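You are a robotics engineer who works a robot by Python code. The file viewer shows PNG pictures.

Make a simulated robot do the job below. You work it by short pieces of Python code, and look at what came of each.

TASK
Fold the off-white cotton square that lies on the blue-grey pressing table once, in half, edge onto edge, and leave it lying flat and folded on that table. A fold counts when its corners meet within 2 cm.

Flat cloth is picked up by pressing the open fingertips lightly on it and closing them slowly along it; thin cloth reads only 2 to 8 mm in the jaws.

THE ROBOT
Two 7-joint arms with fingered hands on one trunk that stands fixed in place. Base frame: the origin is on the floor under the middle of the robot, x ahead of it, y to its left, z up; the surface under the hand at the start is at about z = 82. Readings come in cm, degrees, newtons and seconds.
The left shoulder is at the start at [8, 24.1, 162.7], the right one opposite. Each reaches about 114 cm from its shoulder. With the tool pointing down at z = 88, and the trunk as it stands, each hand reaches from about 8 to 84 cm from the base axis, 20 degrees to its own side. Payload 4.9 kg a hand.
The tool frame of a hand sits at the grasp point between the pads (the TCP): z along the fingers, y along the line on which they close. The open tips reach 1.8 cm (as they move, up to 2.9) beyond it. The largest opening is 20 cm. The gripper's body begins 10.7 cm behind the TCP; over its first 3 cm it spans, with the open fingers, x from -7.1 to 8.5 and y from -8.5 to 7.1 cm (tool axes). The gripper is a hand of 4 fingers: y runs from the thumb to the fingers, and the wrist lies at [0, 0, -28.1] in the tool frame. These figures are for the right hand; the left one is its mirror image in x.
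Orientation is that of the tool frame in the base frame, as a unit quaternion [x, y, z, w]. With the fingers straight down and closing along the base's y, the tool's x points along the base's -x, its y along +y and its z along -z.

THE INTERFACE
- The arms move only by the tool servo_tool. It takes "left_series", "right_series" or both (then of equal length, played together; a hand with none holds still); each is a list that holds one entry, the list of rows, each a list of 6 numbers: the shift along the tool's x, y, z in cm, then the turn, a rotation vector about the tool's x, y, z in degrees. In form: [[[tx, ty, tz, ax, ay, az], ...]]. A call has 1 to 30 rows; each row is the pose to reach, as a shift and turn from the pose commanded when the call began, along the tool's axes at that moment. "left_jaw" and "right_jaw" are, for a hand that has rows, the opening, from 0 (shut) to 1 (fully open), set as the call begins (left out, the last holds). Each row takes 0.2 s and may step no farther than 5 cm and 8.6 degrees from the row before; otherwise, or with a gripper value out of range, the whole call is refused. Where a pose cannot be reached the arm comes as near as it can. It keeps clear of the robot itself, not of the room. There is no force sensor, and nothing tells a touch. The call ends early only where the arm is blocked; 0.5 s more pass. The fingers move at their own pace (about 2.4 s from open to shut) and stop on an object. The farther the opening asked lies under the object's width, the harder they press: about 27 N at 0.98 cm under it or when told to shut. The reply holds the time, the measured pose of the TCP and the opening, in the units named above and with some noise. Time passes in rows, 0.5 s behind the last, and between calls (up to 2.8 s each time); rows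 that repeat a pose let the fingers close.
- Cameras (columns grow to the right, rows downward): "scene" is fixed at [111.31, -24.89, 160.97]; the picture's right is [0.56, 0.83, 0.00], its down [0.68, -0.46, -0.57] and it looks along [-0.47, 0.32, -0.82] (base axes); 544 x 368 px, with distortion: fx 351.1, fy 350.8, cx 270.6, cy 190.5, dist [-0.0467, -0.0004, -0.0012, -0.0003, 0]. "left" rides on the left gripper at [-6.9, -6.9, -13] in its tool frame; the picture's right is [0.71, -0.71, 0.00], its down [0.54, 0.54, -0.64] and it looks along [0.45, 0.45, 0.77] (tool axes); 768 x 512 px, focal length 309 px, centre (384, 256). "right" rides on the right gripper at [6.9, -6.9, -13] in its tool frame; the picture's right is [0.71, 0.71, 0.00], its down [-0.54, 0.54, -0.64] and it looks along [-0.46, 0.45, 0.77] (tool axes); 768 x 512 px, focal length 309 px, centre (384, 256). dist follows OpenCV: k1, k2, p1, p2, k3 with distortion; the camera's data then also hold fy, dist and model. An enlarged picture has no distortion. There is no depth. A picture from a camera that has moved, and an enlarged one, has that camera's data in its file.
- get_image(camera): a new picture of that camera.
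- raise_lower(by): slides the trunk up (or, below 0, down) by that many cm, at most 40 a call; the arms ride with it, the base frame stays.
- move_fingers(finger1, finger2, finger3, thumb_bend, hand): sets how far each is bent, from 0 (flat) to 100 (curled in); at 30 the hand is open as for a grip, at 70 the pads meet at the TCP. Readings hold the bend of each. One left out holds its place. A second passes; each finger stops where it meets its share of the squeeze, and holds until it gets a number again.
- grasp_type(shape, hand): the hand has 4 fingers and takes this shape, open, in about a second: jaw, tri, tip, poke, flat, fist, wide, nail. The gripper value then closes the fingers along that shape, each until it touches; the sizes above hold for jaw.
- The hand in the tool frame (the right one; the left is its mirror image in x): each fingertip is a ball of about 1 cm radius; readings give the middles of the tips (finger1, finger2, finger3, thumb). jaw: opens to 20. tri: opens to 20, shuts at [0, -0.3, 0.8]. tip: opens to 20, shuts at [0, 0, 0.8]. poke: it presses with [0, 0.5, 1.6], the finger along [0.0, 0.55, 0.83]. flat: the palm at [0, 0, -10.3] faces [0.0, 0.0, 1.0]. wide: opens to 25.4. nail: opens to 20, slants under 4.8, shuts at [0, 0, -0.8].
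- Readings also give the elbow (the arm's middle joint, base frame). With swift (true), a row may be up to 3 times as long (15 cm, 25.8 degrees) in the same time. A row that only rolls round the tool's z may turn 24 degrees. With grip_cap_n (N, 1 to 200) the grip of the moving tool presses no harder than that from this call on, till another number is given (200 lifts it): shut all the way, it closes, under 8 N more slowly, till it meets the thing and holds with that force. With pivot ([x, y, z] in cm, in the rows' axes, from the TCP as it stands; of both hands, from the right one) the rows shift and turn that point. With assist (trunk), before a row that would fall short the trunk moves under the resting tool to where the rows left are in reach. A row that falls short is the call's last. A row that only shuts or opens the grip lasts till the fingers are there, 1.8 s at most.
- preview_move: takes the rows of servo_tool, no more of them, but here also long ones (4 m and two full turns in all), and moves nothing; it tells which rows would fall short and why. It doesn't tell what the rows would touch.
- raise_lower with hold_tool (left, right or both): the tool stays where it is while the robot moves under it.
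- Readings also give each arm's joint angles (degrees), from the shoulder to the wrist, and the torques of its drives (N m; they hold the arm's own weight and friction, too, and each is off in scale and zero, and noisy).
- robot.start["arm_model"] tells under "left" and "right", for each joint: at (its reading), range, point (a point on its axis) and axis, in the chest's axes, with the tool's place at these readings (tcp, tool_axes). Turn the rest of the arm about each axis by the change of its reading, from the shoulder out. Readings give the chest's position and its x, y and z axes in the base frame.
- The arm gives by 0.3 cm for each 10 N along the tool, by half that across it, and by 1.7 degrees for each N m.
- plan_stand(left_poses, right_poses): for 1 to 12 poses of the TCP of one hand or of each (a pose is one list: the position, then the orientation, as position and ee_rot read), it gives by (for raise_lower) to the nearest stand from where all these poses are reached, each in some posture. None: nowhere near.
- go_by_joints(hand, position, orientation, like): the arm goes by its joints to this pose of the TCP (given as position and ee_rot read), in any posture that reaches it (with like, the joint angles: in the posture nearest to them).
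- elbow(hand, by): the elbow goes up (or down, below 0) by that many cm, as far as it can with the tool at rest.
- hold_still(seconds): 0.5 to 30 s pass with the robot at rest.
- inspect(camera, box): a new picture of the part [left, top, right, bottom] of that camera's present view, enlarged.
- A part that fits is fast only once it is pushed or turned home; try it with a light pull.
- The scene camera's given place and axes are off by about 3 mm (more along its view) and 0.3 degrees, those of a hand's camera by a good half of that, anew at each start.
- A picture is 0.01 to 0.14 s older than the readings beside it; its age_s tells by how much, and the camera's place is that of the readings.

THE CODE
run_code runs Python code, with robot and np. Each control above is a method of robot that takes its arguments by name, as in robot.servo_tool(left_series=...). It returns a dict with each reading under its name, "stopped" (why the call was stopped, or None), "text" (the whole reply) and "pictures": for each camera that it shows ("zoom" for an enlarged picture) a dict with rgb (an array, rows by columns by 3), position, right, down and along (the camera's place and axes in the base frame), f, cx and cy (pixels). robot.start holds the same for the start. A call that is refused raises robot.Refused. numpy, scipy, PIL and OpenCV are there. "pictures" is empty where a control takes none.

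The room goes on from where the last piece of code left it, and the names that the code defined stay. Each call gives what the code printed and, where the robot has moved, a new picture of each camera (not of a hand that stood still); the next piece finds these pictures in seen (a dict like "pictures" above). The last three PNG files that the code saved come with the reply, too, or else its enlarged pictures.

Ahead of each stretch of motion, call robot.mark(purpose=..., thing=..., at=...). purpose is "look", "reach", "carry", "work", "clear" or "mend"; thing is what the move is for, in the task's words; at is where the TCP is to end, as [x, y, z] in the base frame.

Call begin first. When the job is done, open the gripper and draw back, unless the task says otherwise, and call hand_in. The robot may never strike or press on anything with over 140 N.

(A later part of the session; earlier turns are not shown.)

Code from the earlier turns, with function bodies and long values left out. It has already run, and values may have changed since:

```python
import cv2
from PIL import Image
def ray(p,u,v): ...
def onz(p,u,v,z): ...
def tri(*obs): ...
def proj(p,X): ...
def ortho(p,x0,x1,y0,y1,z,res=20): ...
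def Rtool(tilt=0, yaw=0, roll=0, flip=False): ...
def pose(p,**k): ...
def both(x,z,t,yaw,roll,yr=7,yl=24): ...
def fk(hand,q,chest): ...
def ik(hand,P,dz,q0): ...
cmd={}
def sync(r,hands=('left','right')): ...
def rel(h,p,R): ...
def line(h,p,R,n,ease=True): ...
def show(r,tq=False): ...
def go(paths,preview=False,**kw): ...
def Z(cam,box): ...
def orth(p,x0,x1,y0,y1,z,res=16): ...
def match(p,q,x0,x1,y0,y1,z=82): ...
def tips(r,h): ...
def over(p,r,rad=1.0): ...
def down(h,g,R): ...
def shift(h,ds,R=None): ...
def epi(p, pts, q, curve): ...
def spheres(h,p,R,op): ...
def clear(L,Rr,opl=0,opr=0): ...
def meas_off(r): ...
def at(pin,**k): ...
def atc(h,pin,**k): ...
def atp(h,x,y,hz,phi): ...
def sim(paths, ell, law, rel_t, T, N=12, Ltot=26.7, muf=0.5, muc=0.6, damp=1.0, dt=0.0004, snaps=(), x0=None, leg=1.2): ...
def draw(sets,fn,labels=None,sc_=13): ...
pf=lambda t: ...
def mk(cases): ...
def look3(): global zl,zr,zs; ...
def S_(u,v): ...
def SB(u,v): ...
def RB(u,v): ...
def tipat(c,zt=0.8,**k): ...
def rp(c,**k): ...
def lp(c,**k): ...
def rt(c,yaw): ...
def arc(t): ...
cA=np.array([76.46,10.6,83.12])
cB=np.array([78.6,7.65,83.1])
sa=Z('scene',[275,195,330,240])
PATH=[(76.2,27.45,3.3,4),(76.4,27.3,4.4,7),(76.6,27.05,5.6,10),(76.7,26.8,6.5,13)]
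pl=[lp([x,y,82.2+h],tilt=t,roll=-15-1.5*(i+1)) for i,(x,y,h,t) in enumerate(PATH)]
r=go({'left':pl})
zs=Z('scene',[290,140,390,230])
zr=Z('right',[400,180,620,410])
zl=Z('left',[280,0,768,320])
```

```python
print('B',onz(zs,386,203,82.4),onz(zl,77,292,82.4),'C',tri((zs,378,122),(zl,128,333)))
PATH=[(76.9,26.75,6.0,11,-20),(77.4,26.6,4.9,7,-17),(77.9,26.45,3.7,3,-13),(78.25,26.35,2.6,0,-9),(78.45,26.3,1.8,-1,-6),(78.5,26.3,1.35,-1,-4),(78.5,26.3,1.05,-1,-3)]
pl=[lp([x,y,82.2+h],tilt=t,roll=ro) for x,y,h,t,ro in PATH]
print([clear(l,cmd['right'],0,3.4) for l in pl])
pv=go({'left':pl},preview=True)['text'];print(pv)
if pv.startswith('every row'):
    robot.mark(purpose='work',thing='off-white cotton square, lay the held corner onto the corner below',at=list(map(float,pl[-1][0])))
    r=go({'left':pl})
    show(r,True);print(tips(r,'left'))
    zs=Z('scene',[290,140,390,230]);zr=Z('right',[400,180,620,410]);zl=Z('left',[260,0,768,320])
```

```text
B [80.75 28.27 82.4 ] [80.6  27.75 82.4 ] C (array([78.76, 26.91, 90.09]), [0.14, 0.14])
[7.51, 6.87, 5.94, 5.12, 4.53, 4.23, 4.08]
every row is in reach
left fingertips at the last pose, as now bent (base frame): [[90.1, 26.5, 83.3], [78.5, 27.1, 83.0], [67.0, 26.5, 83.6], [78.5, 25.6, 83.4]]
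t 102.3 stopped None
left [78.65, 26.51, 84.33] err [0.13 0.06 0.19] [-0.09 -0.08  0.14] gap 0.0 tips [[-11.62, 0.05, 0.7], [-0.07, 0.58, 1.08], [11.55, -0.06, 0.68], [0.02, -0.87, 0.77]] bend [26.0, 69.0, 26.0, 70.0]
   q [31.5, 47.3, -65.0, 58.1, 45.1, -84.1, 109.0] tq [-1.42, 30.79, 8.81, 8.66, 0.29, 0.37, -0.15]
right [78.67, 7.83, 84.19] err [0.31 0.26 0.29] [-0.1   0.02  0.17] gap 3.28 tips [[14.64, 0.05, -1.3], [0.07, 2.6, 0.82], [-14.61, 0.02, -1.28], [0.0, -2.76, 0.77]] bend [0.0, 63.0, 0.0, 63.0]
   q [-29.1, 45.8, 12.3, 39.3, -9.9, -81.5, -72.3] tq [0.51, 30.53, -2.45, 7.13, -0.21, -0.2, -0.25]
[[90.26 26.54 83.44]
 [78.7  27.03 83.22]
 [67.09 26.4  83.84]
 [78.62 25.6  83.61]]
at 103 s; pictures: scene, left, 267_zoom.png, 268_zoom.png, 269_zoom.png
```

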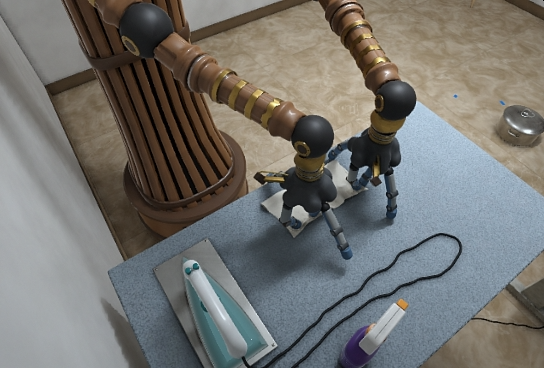

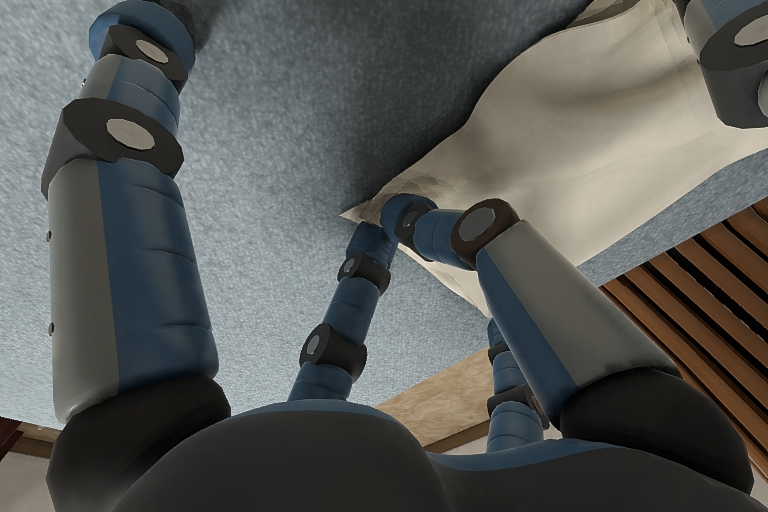

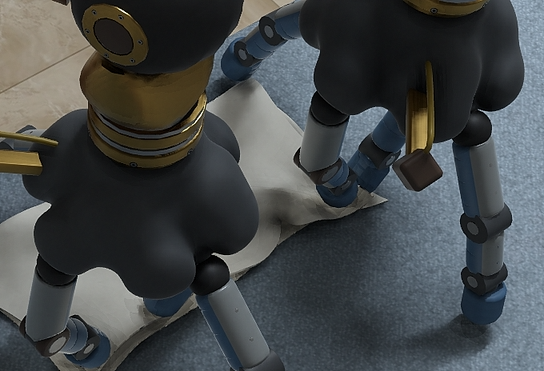

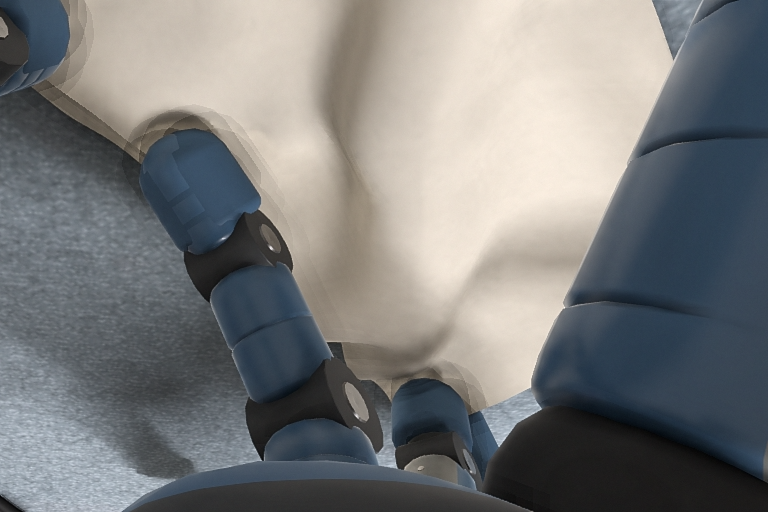

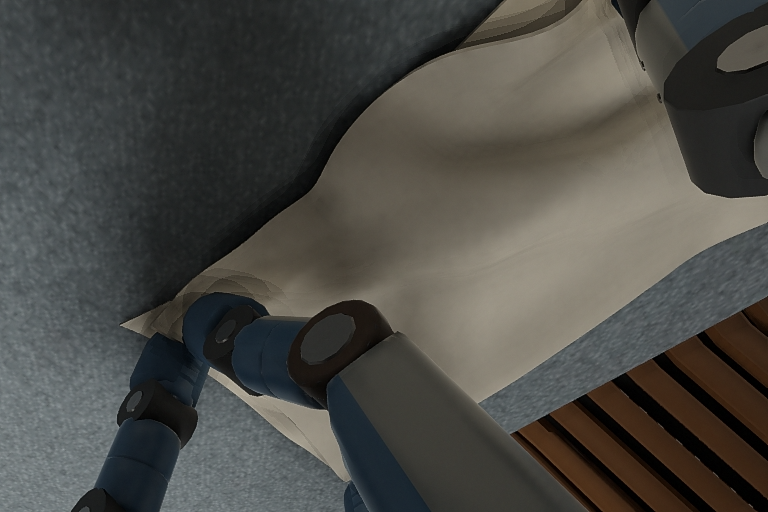

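```python
cC=cB+np.array([0.75,-2.0,0.08])
robot.mark(purpose='work',thing='off-white cotton square, draw the right corner onto its mate',at=list(map(float,rt(cC,1)[0])))
r=go({'right':[rt(cB+(cC-cB)*t+[0,0,0.08*(1-t)],3.5-2.5*t) for t in(0.15,0.42,0.72,1)]})
show(r,True);print(tips(r,'right'))
zs=Z('scene',[250,140,390,250]);zr=Z('right',[200,0,620,340]);zl=Z('left',[260,0,768,320]);sa=Z('scene',[270,200,325,245])
Image.fromarray(np.hstack([ortho(zs,62,86,-2,33,82.5,22),ortho(zr,62,86,-2,33,82.5,22)])).save('o.png')
Image.fromarray(cv2.resize(sa['rgb'],None,fx=1.5,fy=1.5,interpolation=cv2.INTER_CUBIC)).save('o2.png');Image.fromarray(zl['rgb']).save('o3.png')
```

```text
t 105.2 stopped None
left [78.65, 26.52, 84.32] err [0.13 0.07 0.18] [-0.09 -0.19  0.15] gap 0.0 tips [[-11.62, 0.05, 0.7], [-0.07, 0.52, 1.09], [11.55, -0.06, 0.68], [0.02, -0.87, 0.77]] bend [26.0, 69.0, 26.0, 70.0]
   q [31.4, 47.3, -65.0, 58.1, 45.1, -84.0, 109.0] tq [-2.26, 30.05, 8.41, 9.44, 0.56, 0.26, -0.11]
right [79.29, 5.76, 84.15] err [0.18 0.19 0.17] [0.07 0.14 0.49] gap 3.35 tips [[14.64, 0.05, -1.3], [-0.05, 2.82, 0.88], [-14.53, -0.07, -1.25], [-0.04, -2.75, 0.86]] bend [0.0, 62.0, 0.0, 63.0]
   q [-27.7, 45.7, 12.7, 39.8, -9.9, -81.8, -71.9] tq [1.72, 30.2, -2.83, 7.78, -1.04, 0.12, -0.18]
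[[64.61  5.43 84.72]
 [79.31  8.58 83.28]
 [93.74  6.06 86.12]
 [79.44  3.01 83.29]]
at 107 s; pictures: scene, right, o.png, o2.png, o3.png
```

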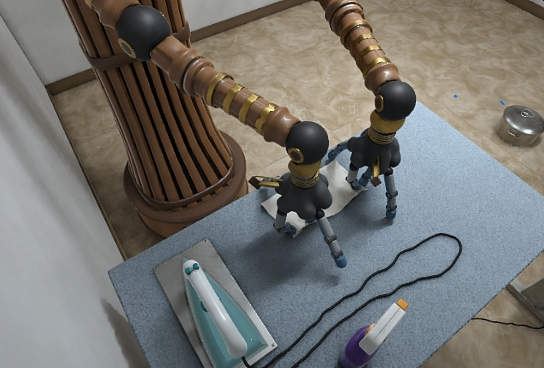

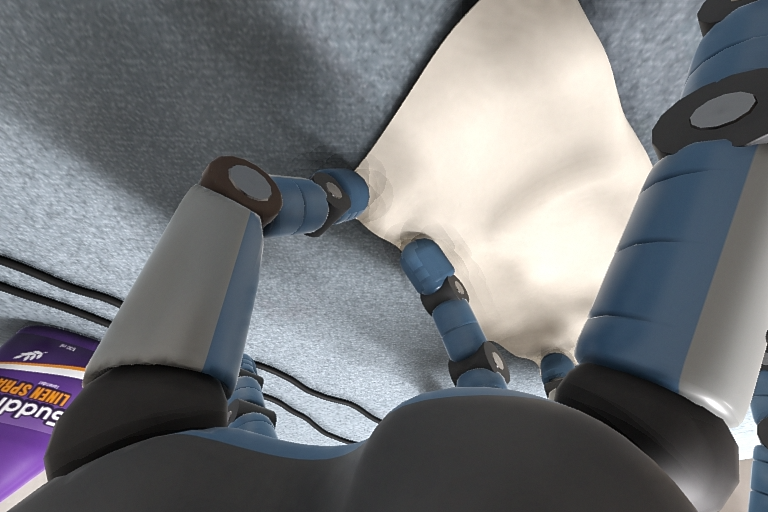

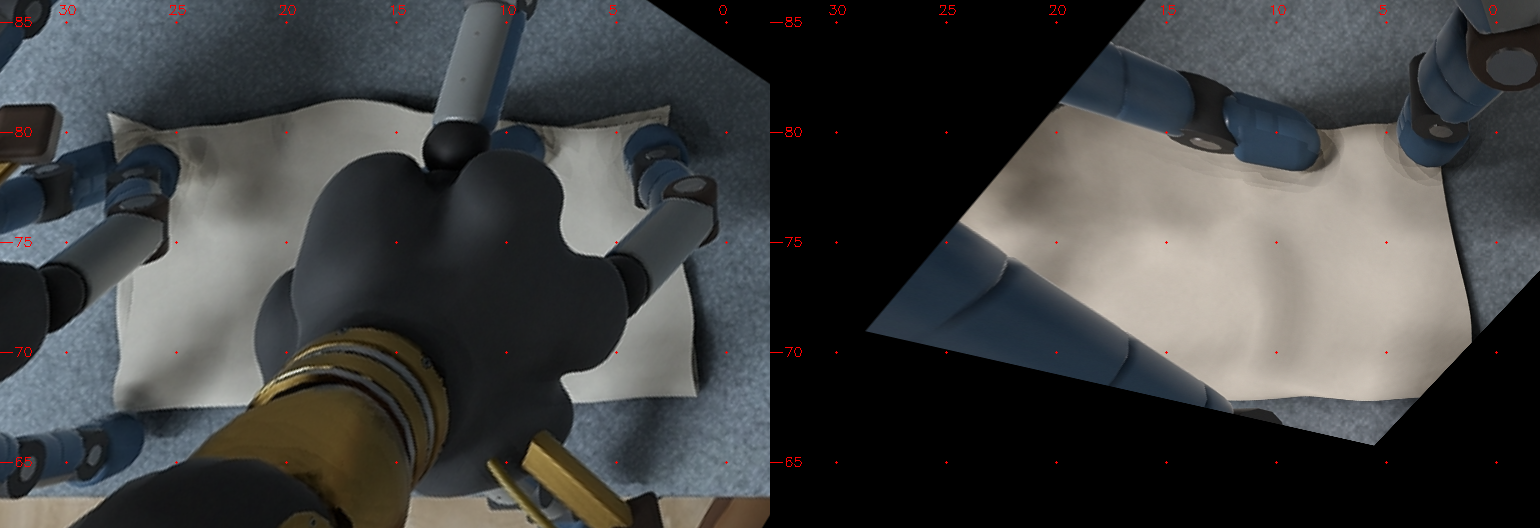

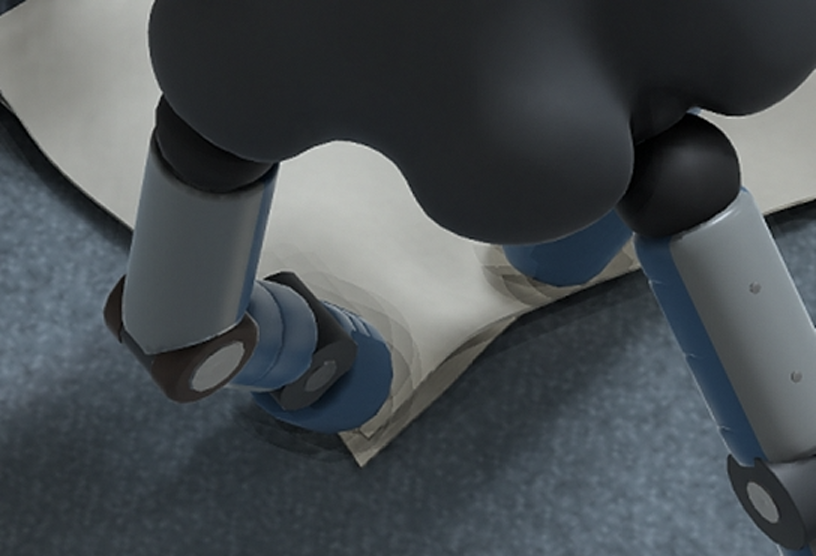

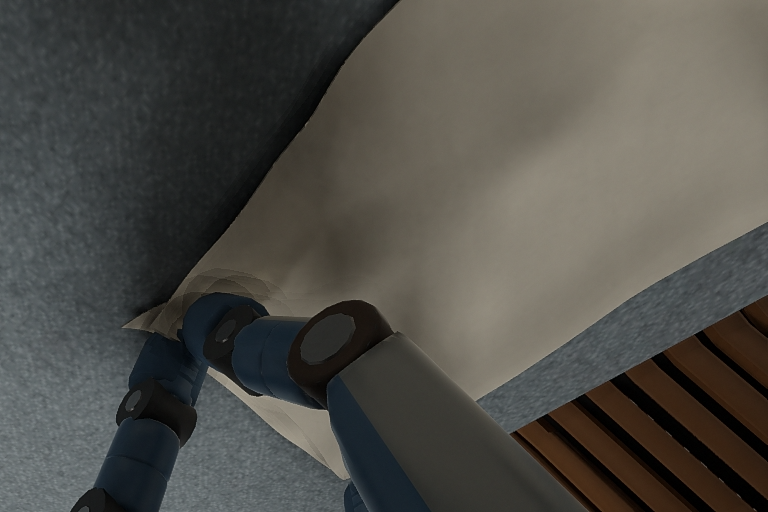

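```python
dl=[[0,0.3,0.15],[0,0.8,0.28],[0,1.3,0.4],[0,1.8,0.9],[0,2.2,1.9],[-0.1,2.5,3.3],[-0.5,2.8,4.9],[-1.2,3.1,6.3]]
dr=[[0,0,0],[0,0,0],[0,0,0.2],[0,0,0.8],[0,-0.1,1.9],[-0.3,-0.4,3.4],[-1.0,-0.9,5.0],[-2,-1.5,6.5]]
robot.mark(purpose='clear',thing='off-white cotton square',at=list(map(float,cmd['left'][0]+dl[-1])))
r=go({'left':shift('left',dl),'right':shift('right',dr)},left_jaw=0.125)
show(r,True)
zs=Z('scene',[250,140,390,250]);zr=Z('right',[200,0,620,380]);zl=Z('left',[260,60,620,320]);sa=Z('scene',[335,165,385,210])
Image.fromarray(zs['rgb']).save('o.png');Image.fromarray(zl['rgb']).save('o2.png');Image.fromarray(sa['rgb']).save('o3.png')
```

```text
t 109.3 stopped None
left [77.31, 29.71, 90.4] err [-0.01  0.16 -0.04] [ 0.02 -0.08  0.14] gap 2.56 tips [[-14.6, 0.01, -1.31], [0.04, 2.19, 0.82], [14.63, 0.03, -1.35], [-0.04, -2.21, 0.75]] bend [0.0, 65.0, 0.0, 65.0]
   q [38.1, 48.2, -65.7, 68.5, 45.8, -92.0, 110.1] tq [-1.85, 31.65, 9.97, 9.58, 0.41, -0.03, -0.18]
right [77.29, 4.21, 90.54] err [0.18 0.14 0.06] [-0.15 -0.09  0.49] gap 3.28 tips [[14.64, 0.05, -1.3], [-0.05, 2.67, 0.92], [-14.53, -0.07, -1.25], [0.04, -2.63, 0.87]] bend [0.0, 63.0, 0.0, 63.0]
   q [-30.2, 39.8, 14.7, 59.7, -10.3, -95.3, -74.2] tq [0.89, 31.24, -3.48, 9.53, -0.53, 0.04, -0.25]
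at 109 s; pictures: scene, right, left, o.png, o2.png, o3.png
```

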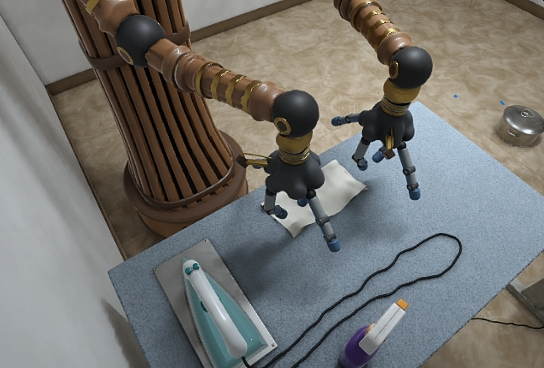

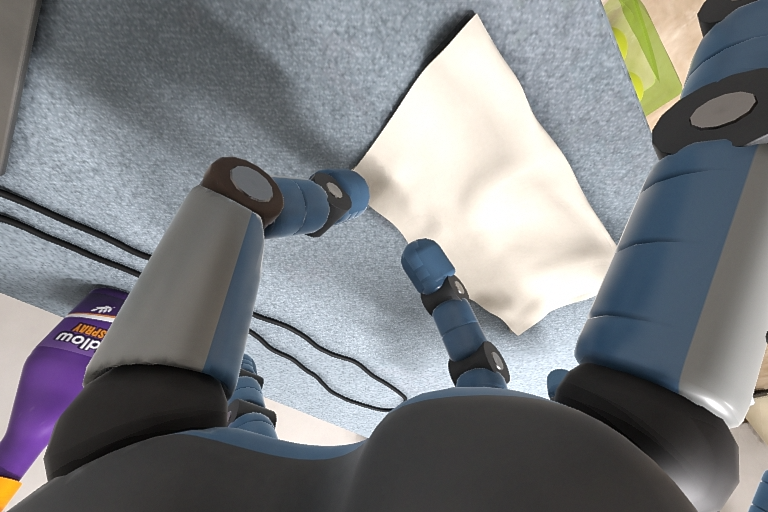

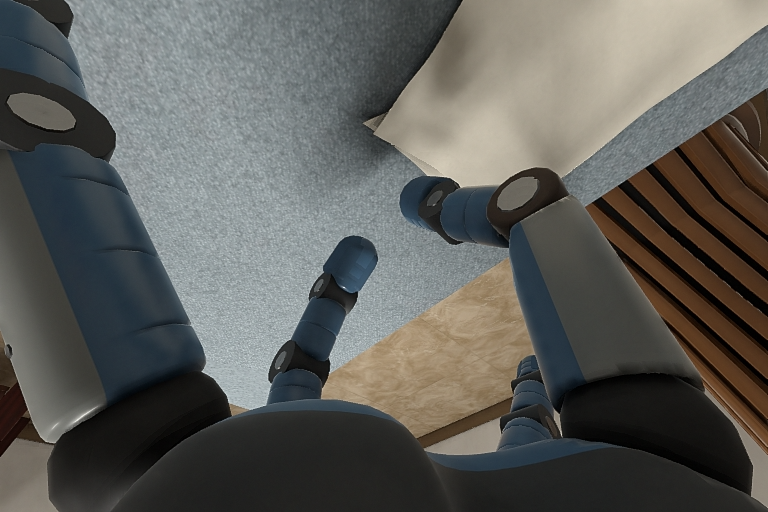

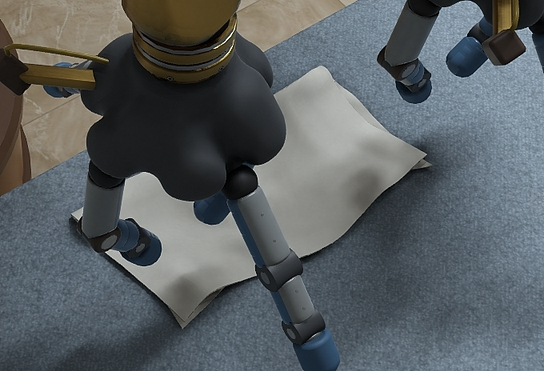

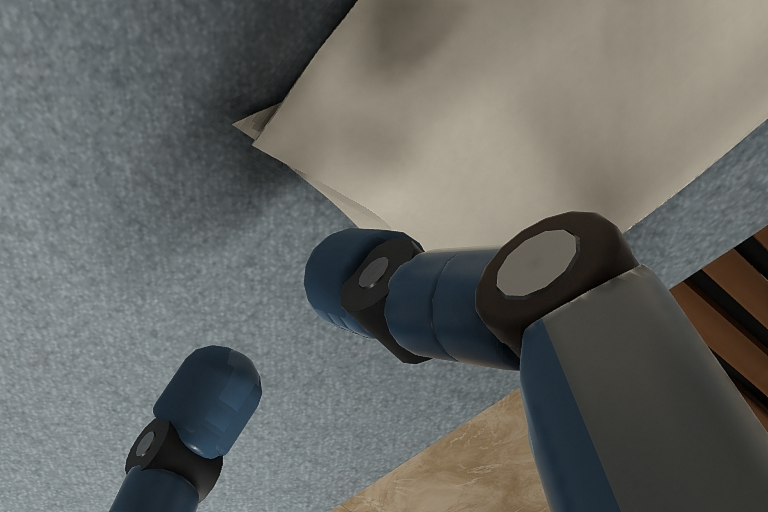

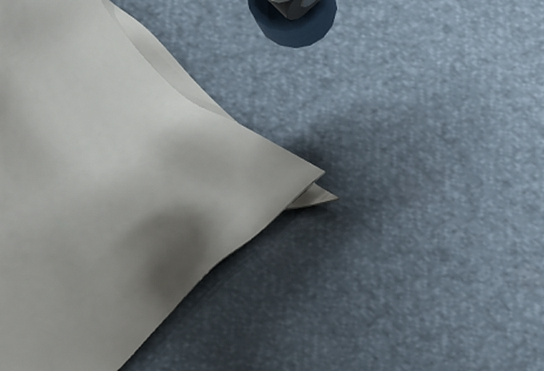

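```python
rb=Z('right',[460,260,588,350]);sc2=Z('scene',[270,205,320,250])
Image.fromarray(rb['rgb']).save('o.png');Image.fromarray(sc2['rgb']).save('o2.png')
print('C',onz(sa,326,172,82.8),onz(zl,252,145,82.8),'B',onz(sa,340,198,82.3),onz(zl,231,124,82.3))
print('C',tri((sa,326,172),(seen['right'],519,336)))
```

```text
C [79.86 28.51 82.8 ] [80.   27.54 82.8 ] B [80.71 28.5  82.3 ] [80.85 27.64 82.3 ]
C (array([79.97, 28.32, 83.16]), [0.05, 0.05])
at 109 s; pictures: o.png, o2.png
```

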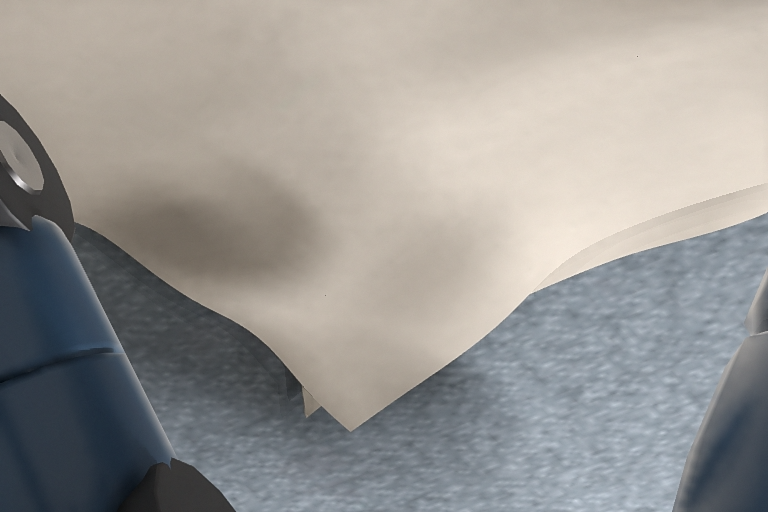

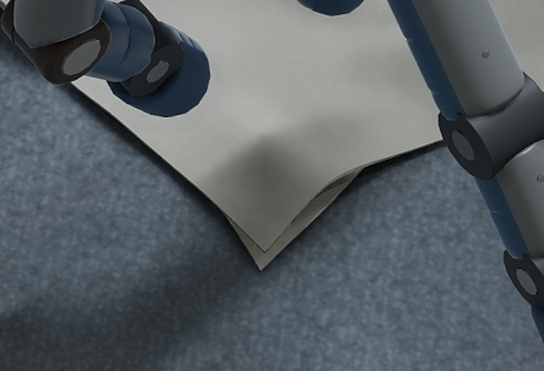

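```python
B_=tri((sa,340,198),(rb,307,418))[0];C_=tri((sa,326,172),(rb,352,432))[0]
print('B',B_,'C',C_,np.linalg.norm(B_-C_))
A_=onz(sc2,261,271,82.2);D_=onz(sc2,265,253,82.45);print(A_,D_,np.linalg.norm(A_-D_))
pL,RL=tipat([63,34,103],tilt=22);pR,RR=tipat([63,-4,103],tilt=22)
pl=line('left',pL,RL,10);pr=line('right',pR,RR,10)
print([clear(l,q,min(20,3+1.7*(i+1)),min(20,3+1.7*(i+1))) for i,(l,q) in enumerate(zip(pl,pr))])
pv=go({'left':pl,'right':pr},preview=True)['text'];print(pv)
if pv.startswith('every row'):
    robot.mark(purpose='clear',thing='off-white cotton square',at=list(map(float,pR)))
    r=go({'left':pl,'right':pr},left_jaw=1,right_jaw=1)
    show(r)
    zs=Z('scene',[250,145,385,250]);zr=Z('right',[330,120,600,330])
    Image.fromarray(np.hstack([ortho(zs,62,86,-2,33,82.6,22),ortho(zr,62,86,-2,33,82.6,22)])).save('o.png');Image.fromarray(zs['rgb']).save('o2.png');Image.fromarray(zr['rgb']).save('o3.png')
```

```text
B [80.78 28.38 82.48] C [80.   28.27 83.18] 1.0555053783598511
[81.14  2.69 82.2 ] [80.81  3.06 82.45] 0.5577202072464986
[10.06, 10.39, 10.94, 11.64, 12.41, 13.18, 13.88, 14.43, 14.3, 13.4]
every row is in reach
left fingertips at the last pose, as now bent (base frame): [[75.8, 34.1, 110.4], [63.0, 36.3, 103.0], [48.7, 34.1, 99.5], [63.0, 31.9, 103.0]]
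right fingertips at the last pose, as now bent (base frame): [[48.9, -4.1, 99.5], [63.3, -1.3, 102.9], [75.9, -4.0, 110.4], [63.3, -6.6, 103.0]]
t 111.8 stopped None
left [62.74, 34.13, 103.64] err [ 0.04  0.13 -0.1 ] [ 0.   -0.26  0.  ] gap 19.98 tips [[-14.6, 0.01, -1.31], [-0.04, 10.92, 0.77], [14.63, 0.03, -1.35], [0.03, -11.01, 0.79]] bend [0.0, 30.0, 0.0, 30.0]
right [62.81, -4.03, 103.78] err [ 0.11 -0.03  0.04] [-0.16  0.21  0.2 ] gap 19.89 tips [[14.64, 0.05, -1.3], [0.01, 11.1, 0.73], [-14.53, -0.07, -1.25], [0.04, -11.05, 0.89]] bend [0.0, 30.0, 0.0, 31.0]
at 112 s; pictures: scene, right, left, o.png, o2.png, o3.png
```

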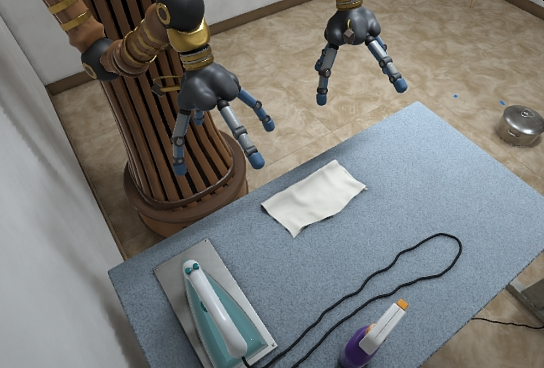

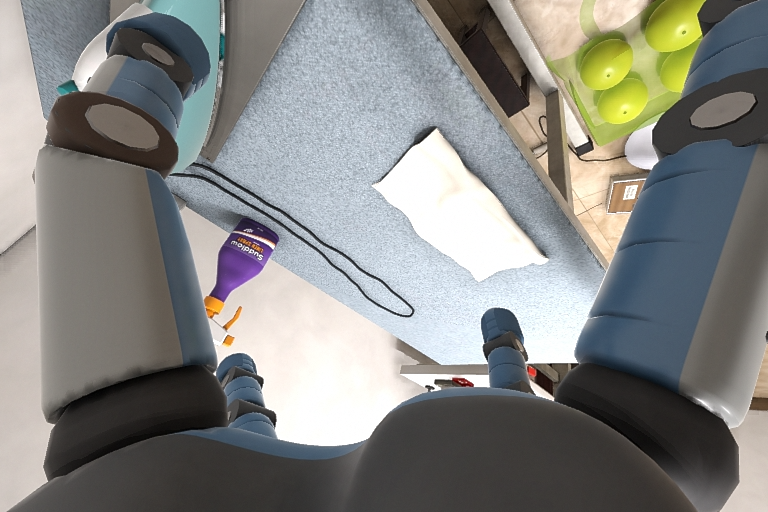

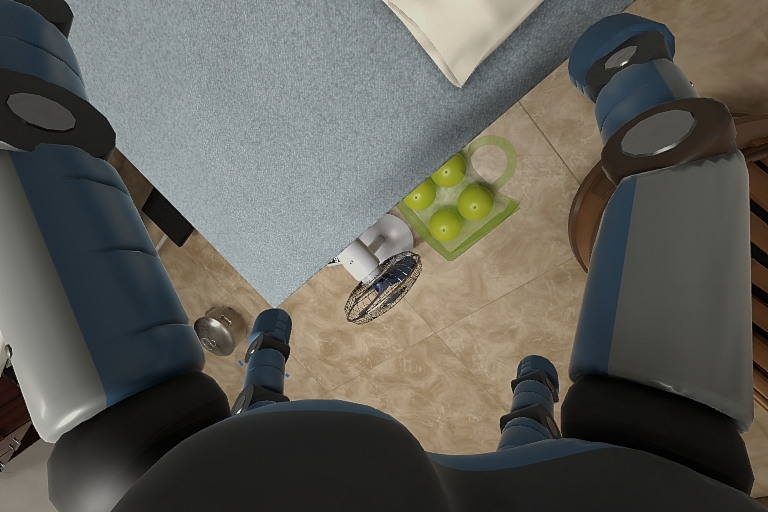

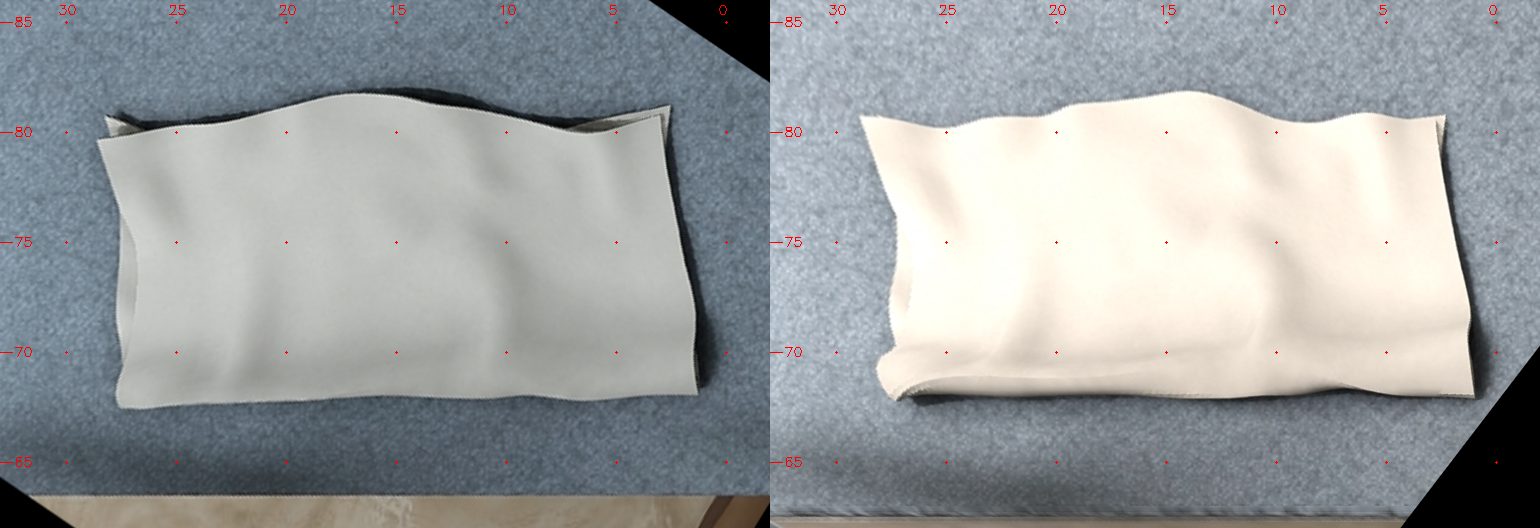

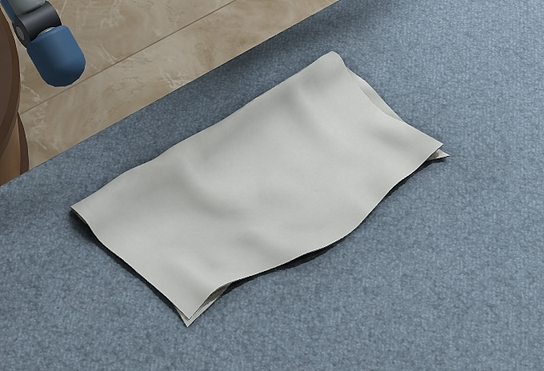

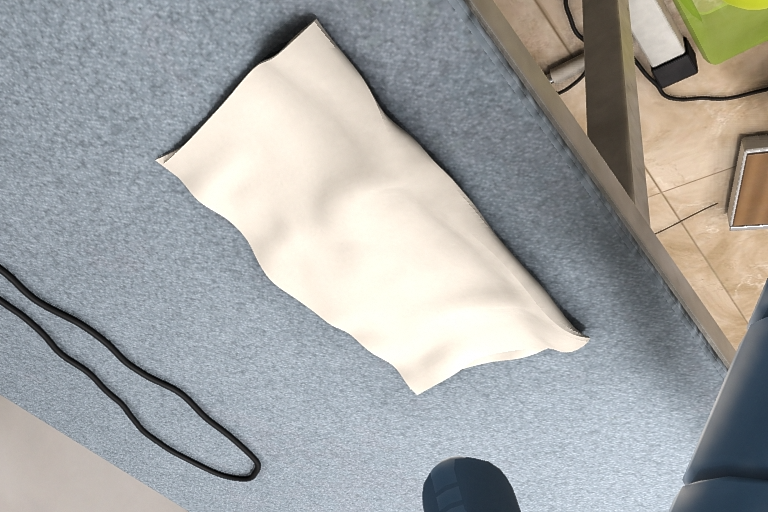

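Request:
hand_in()

```text
Handed in.
```

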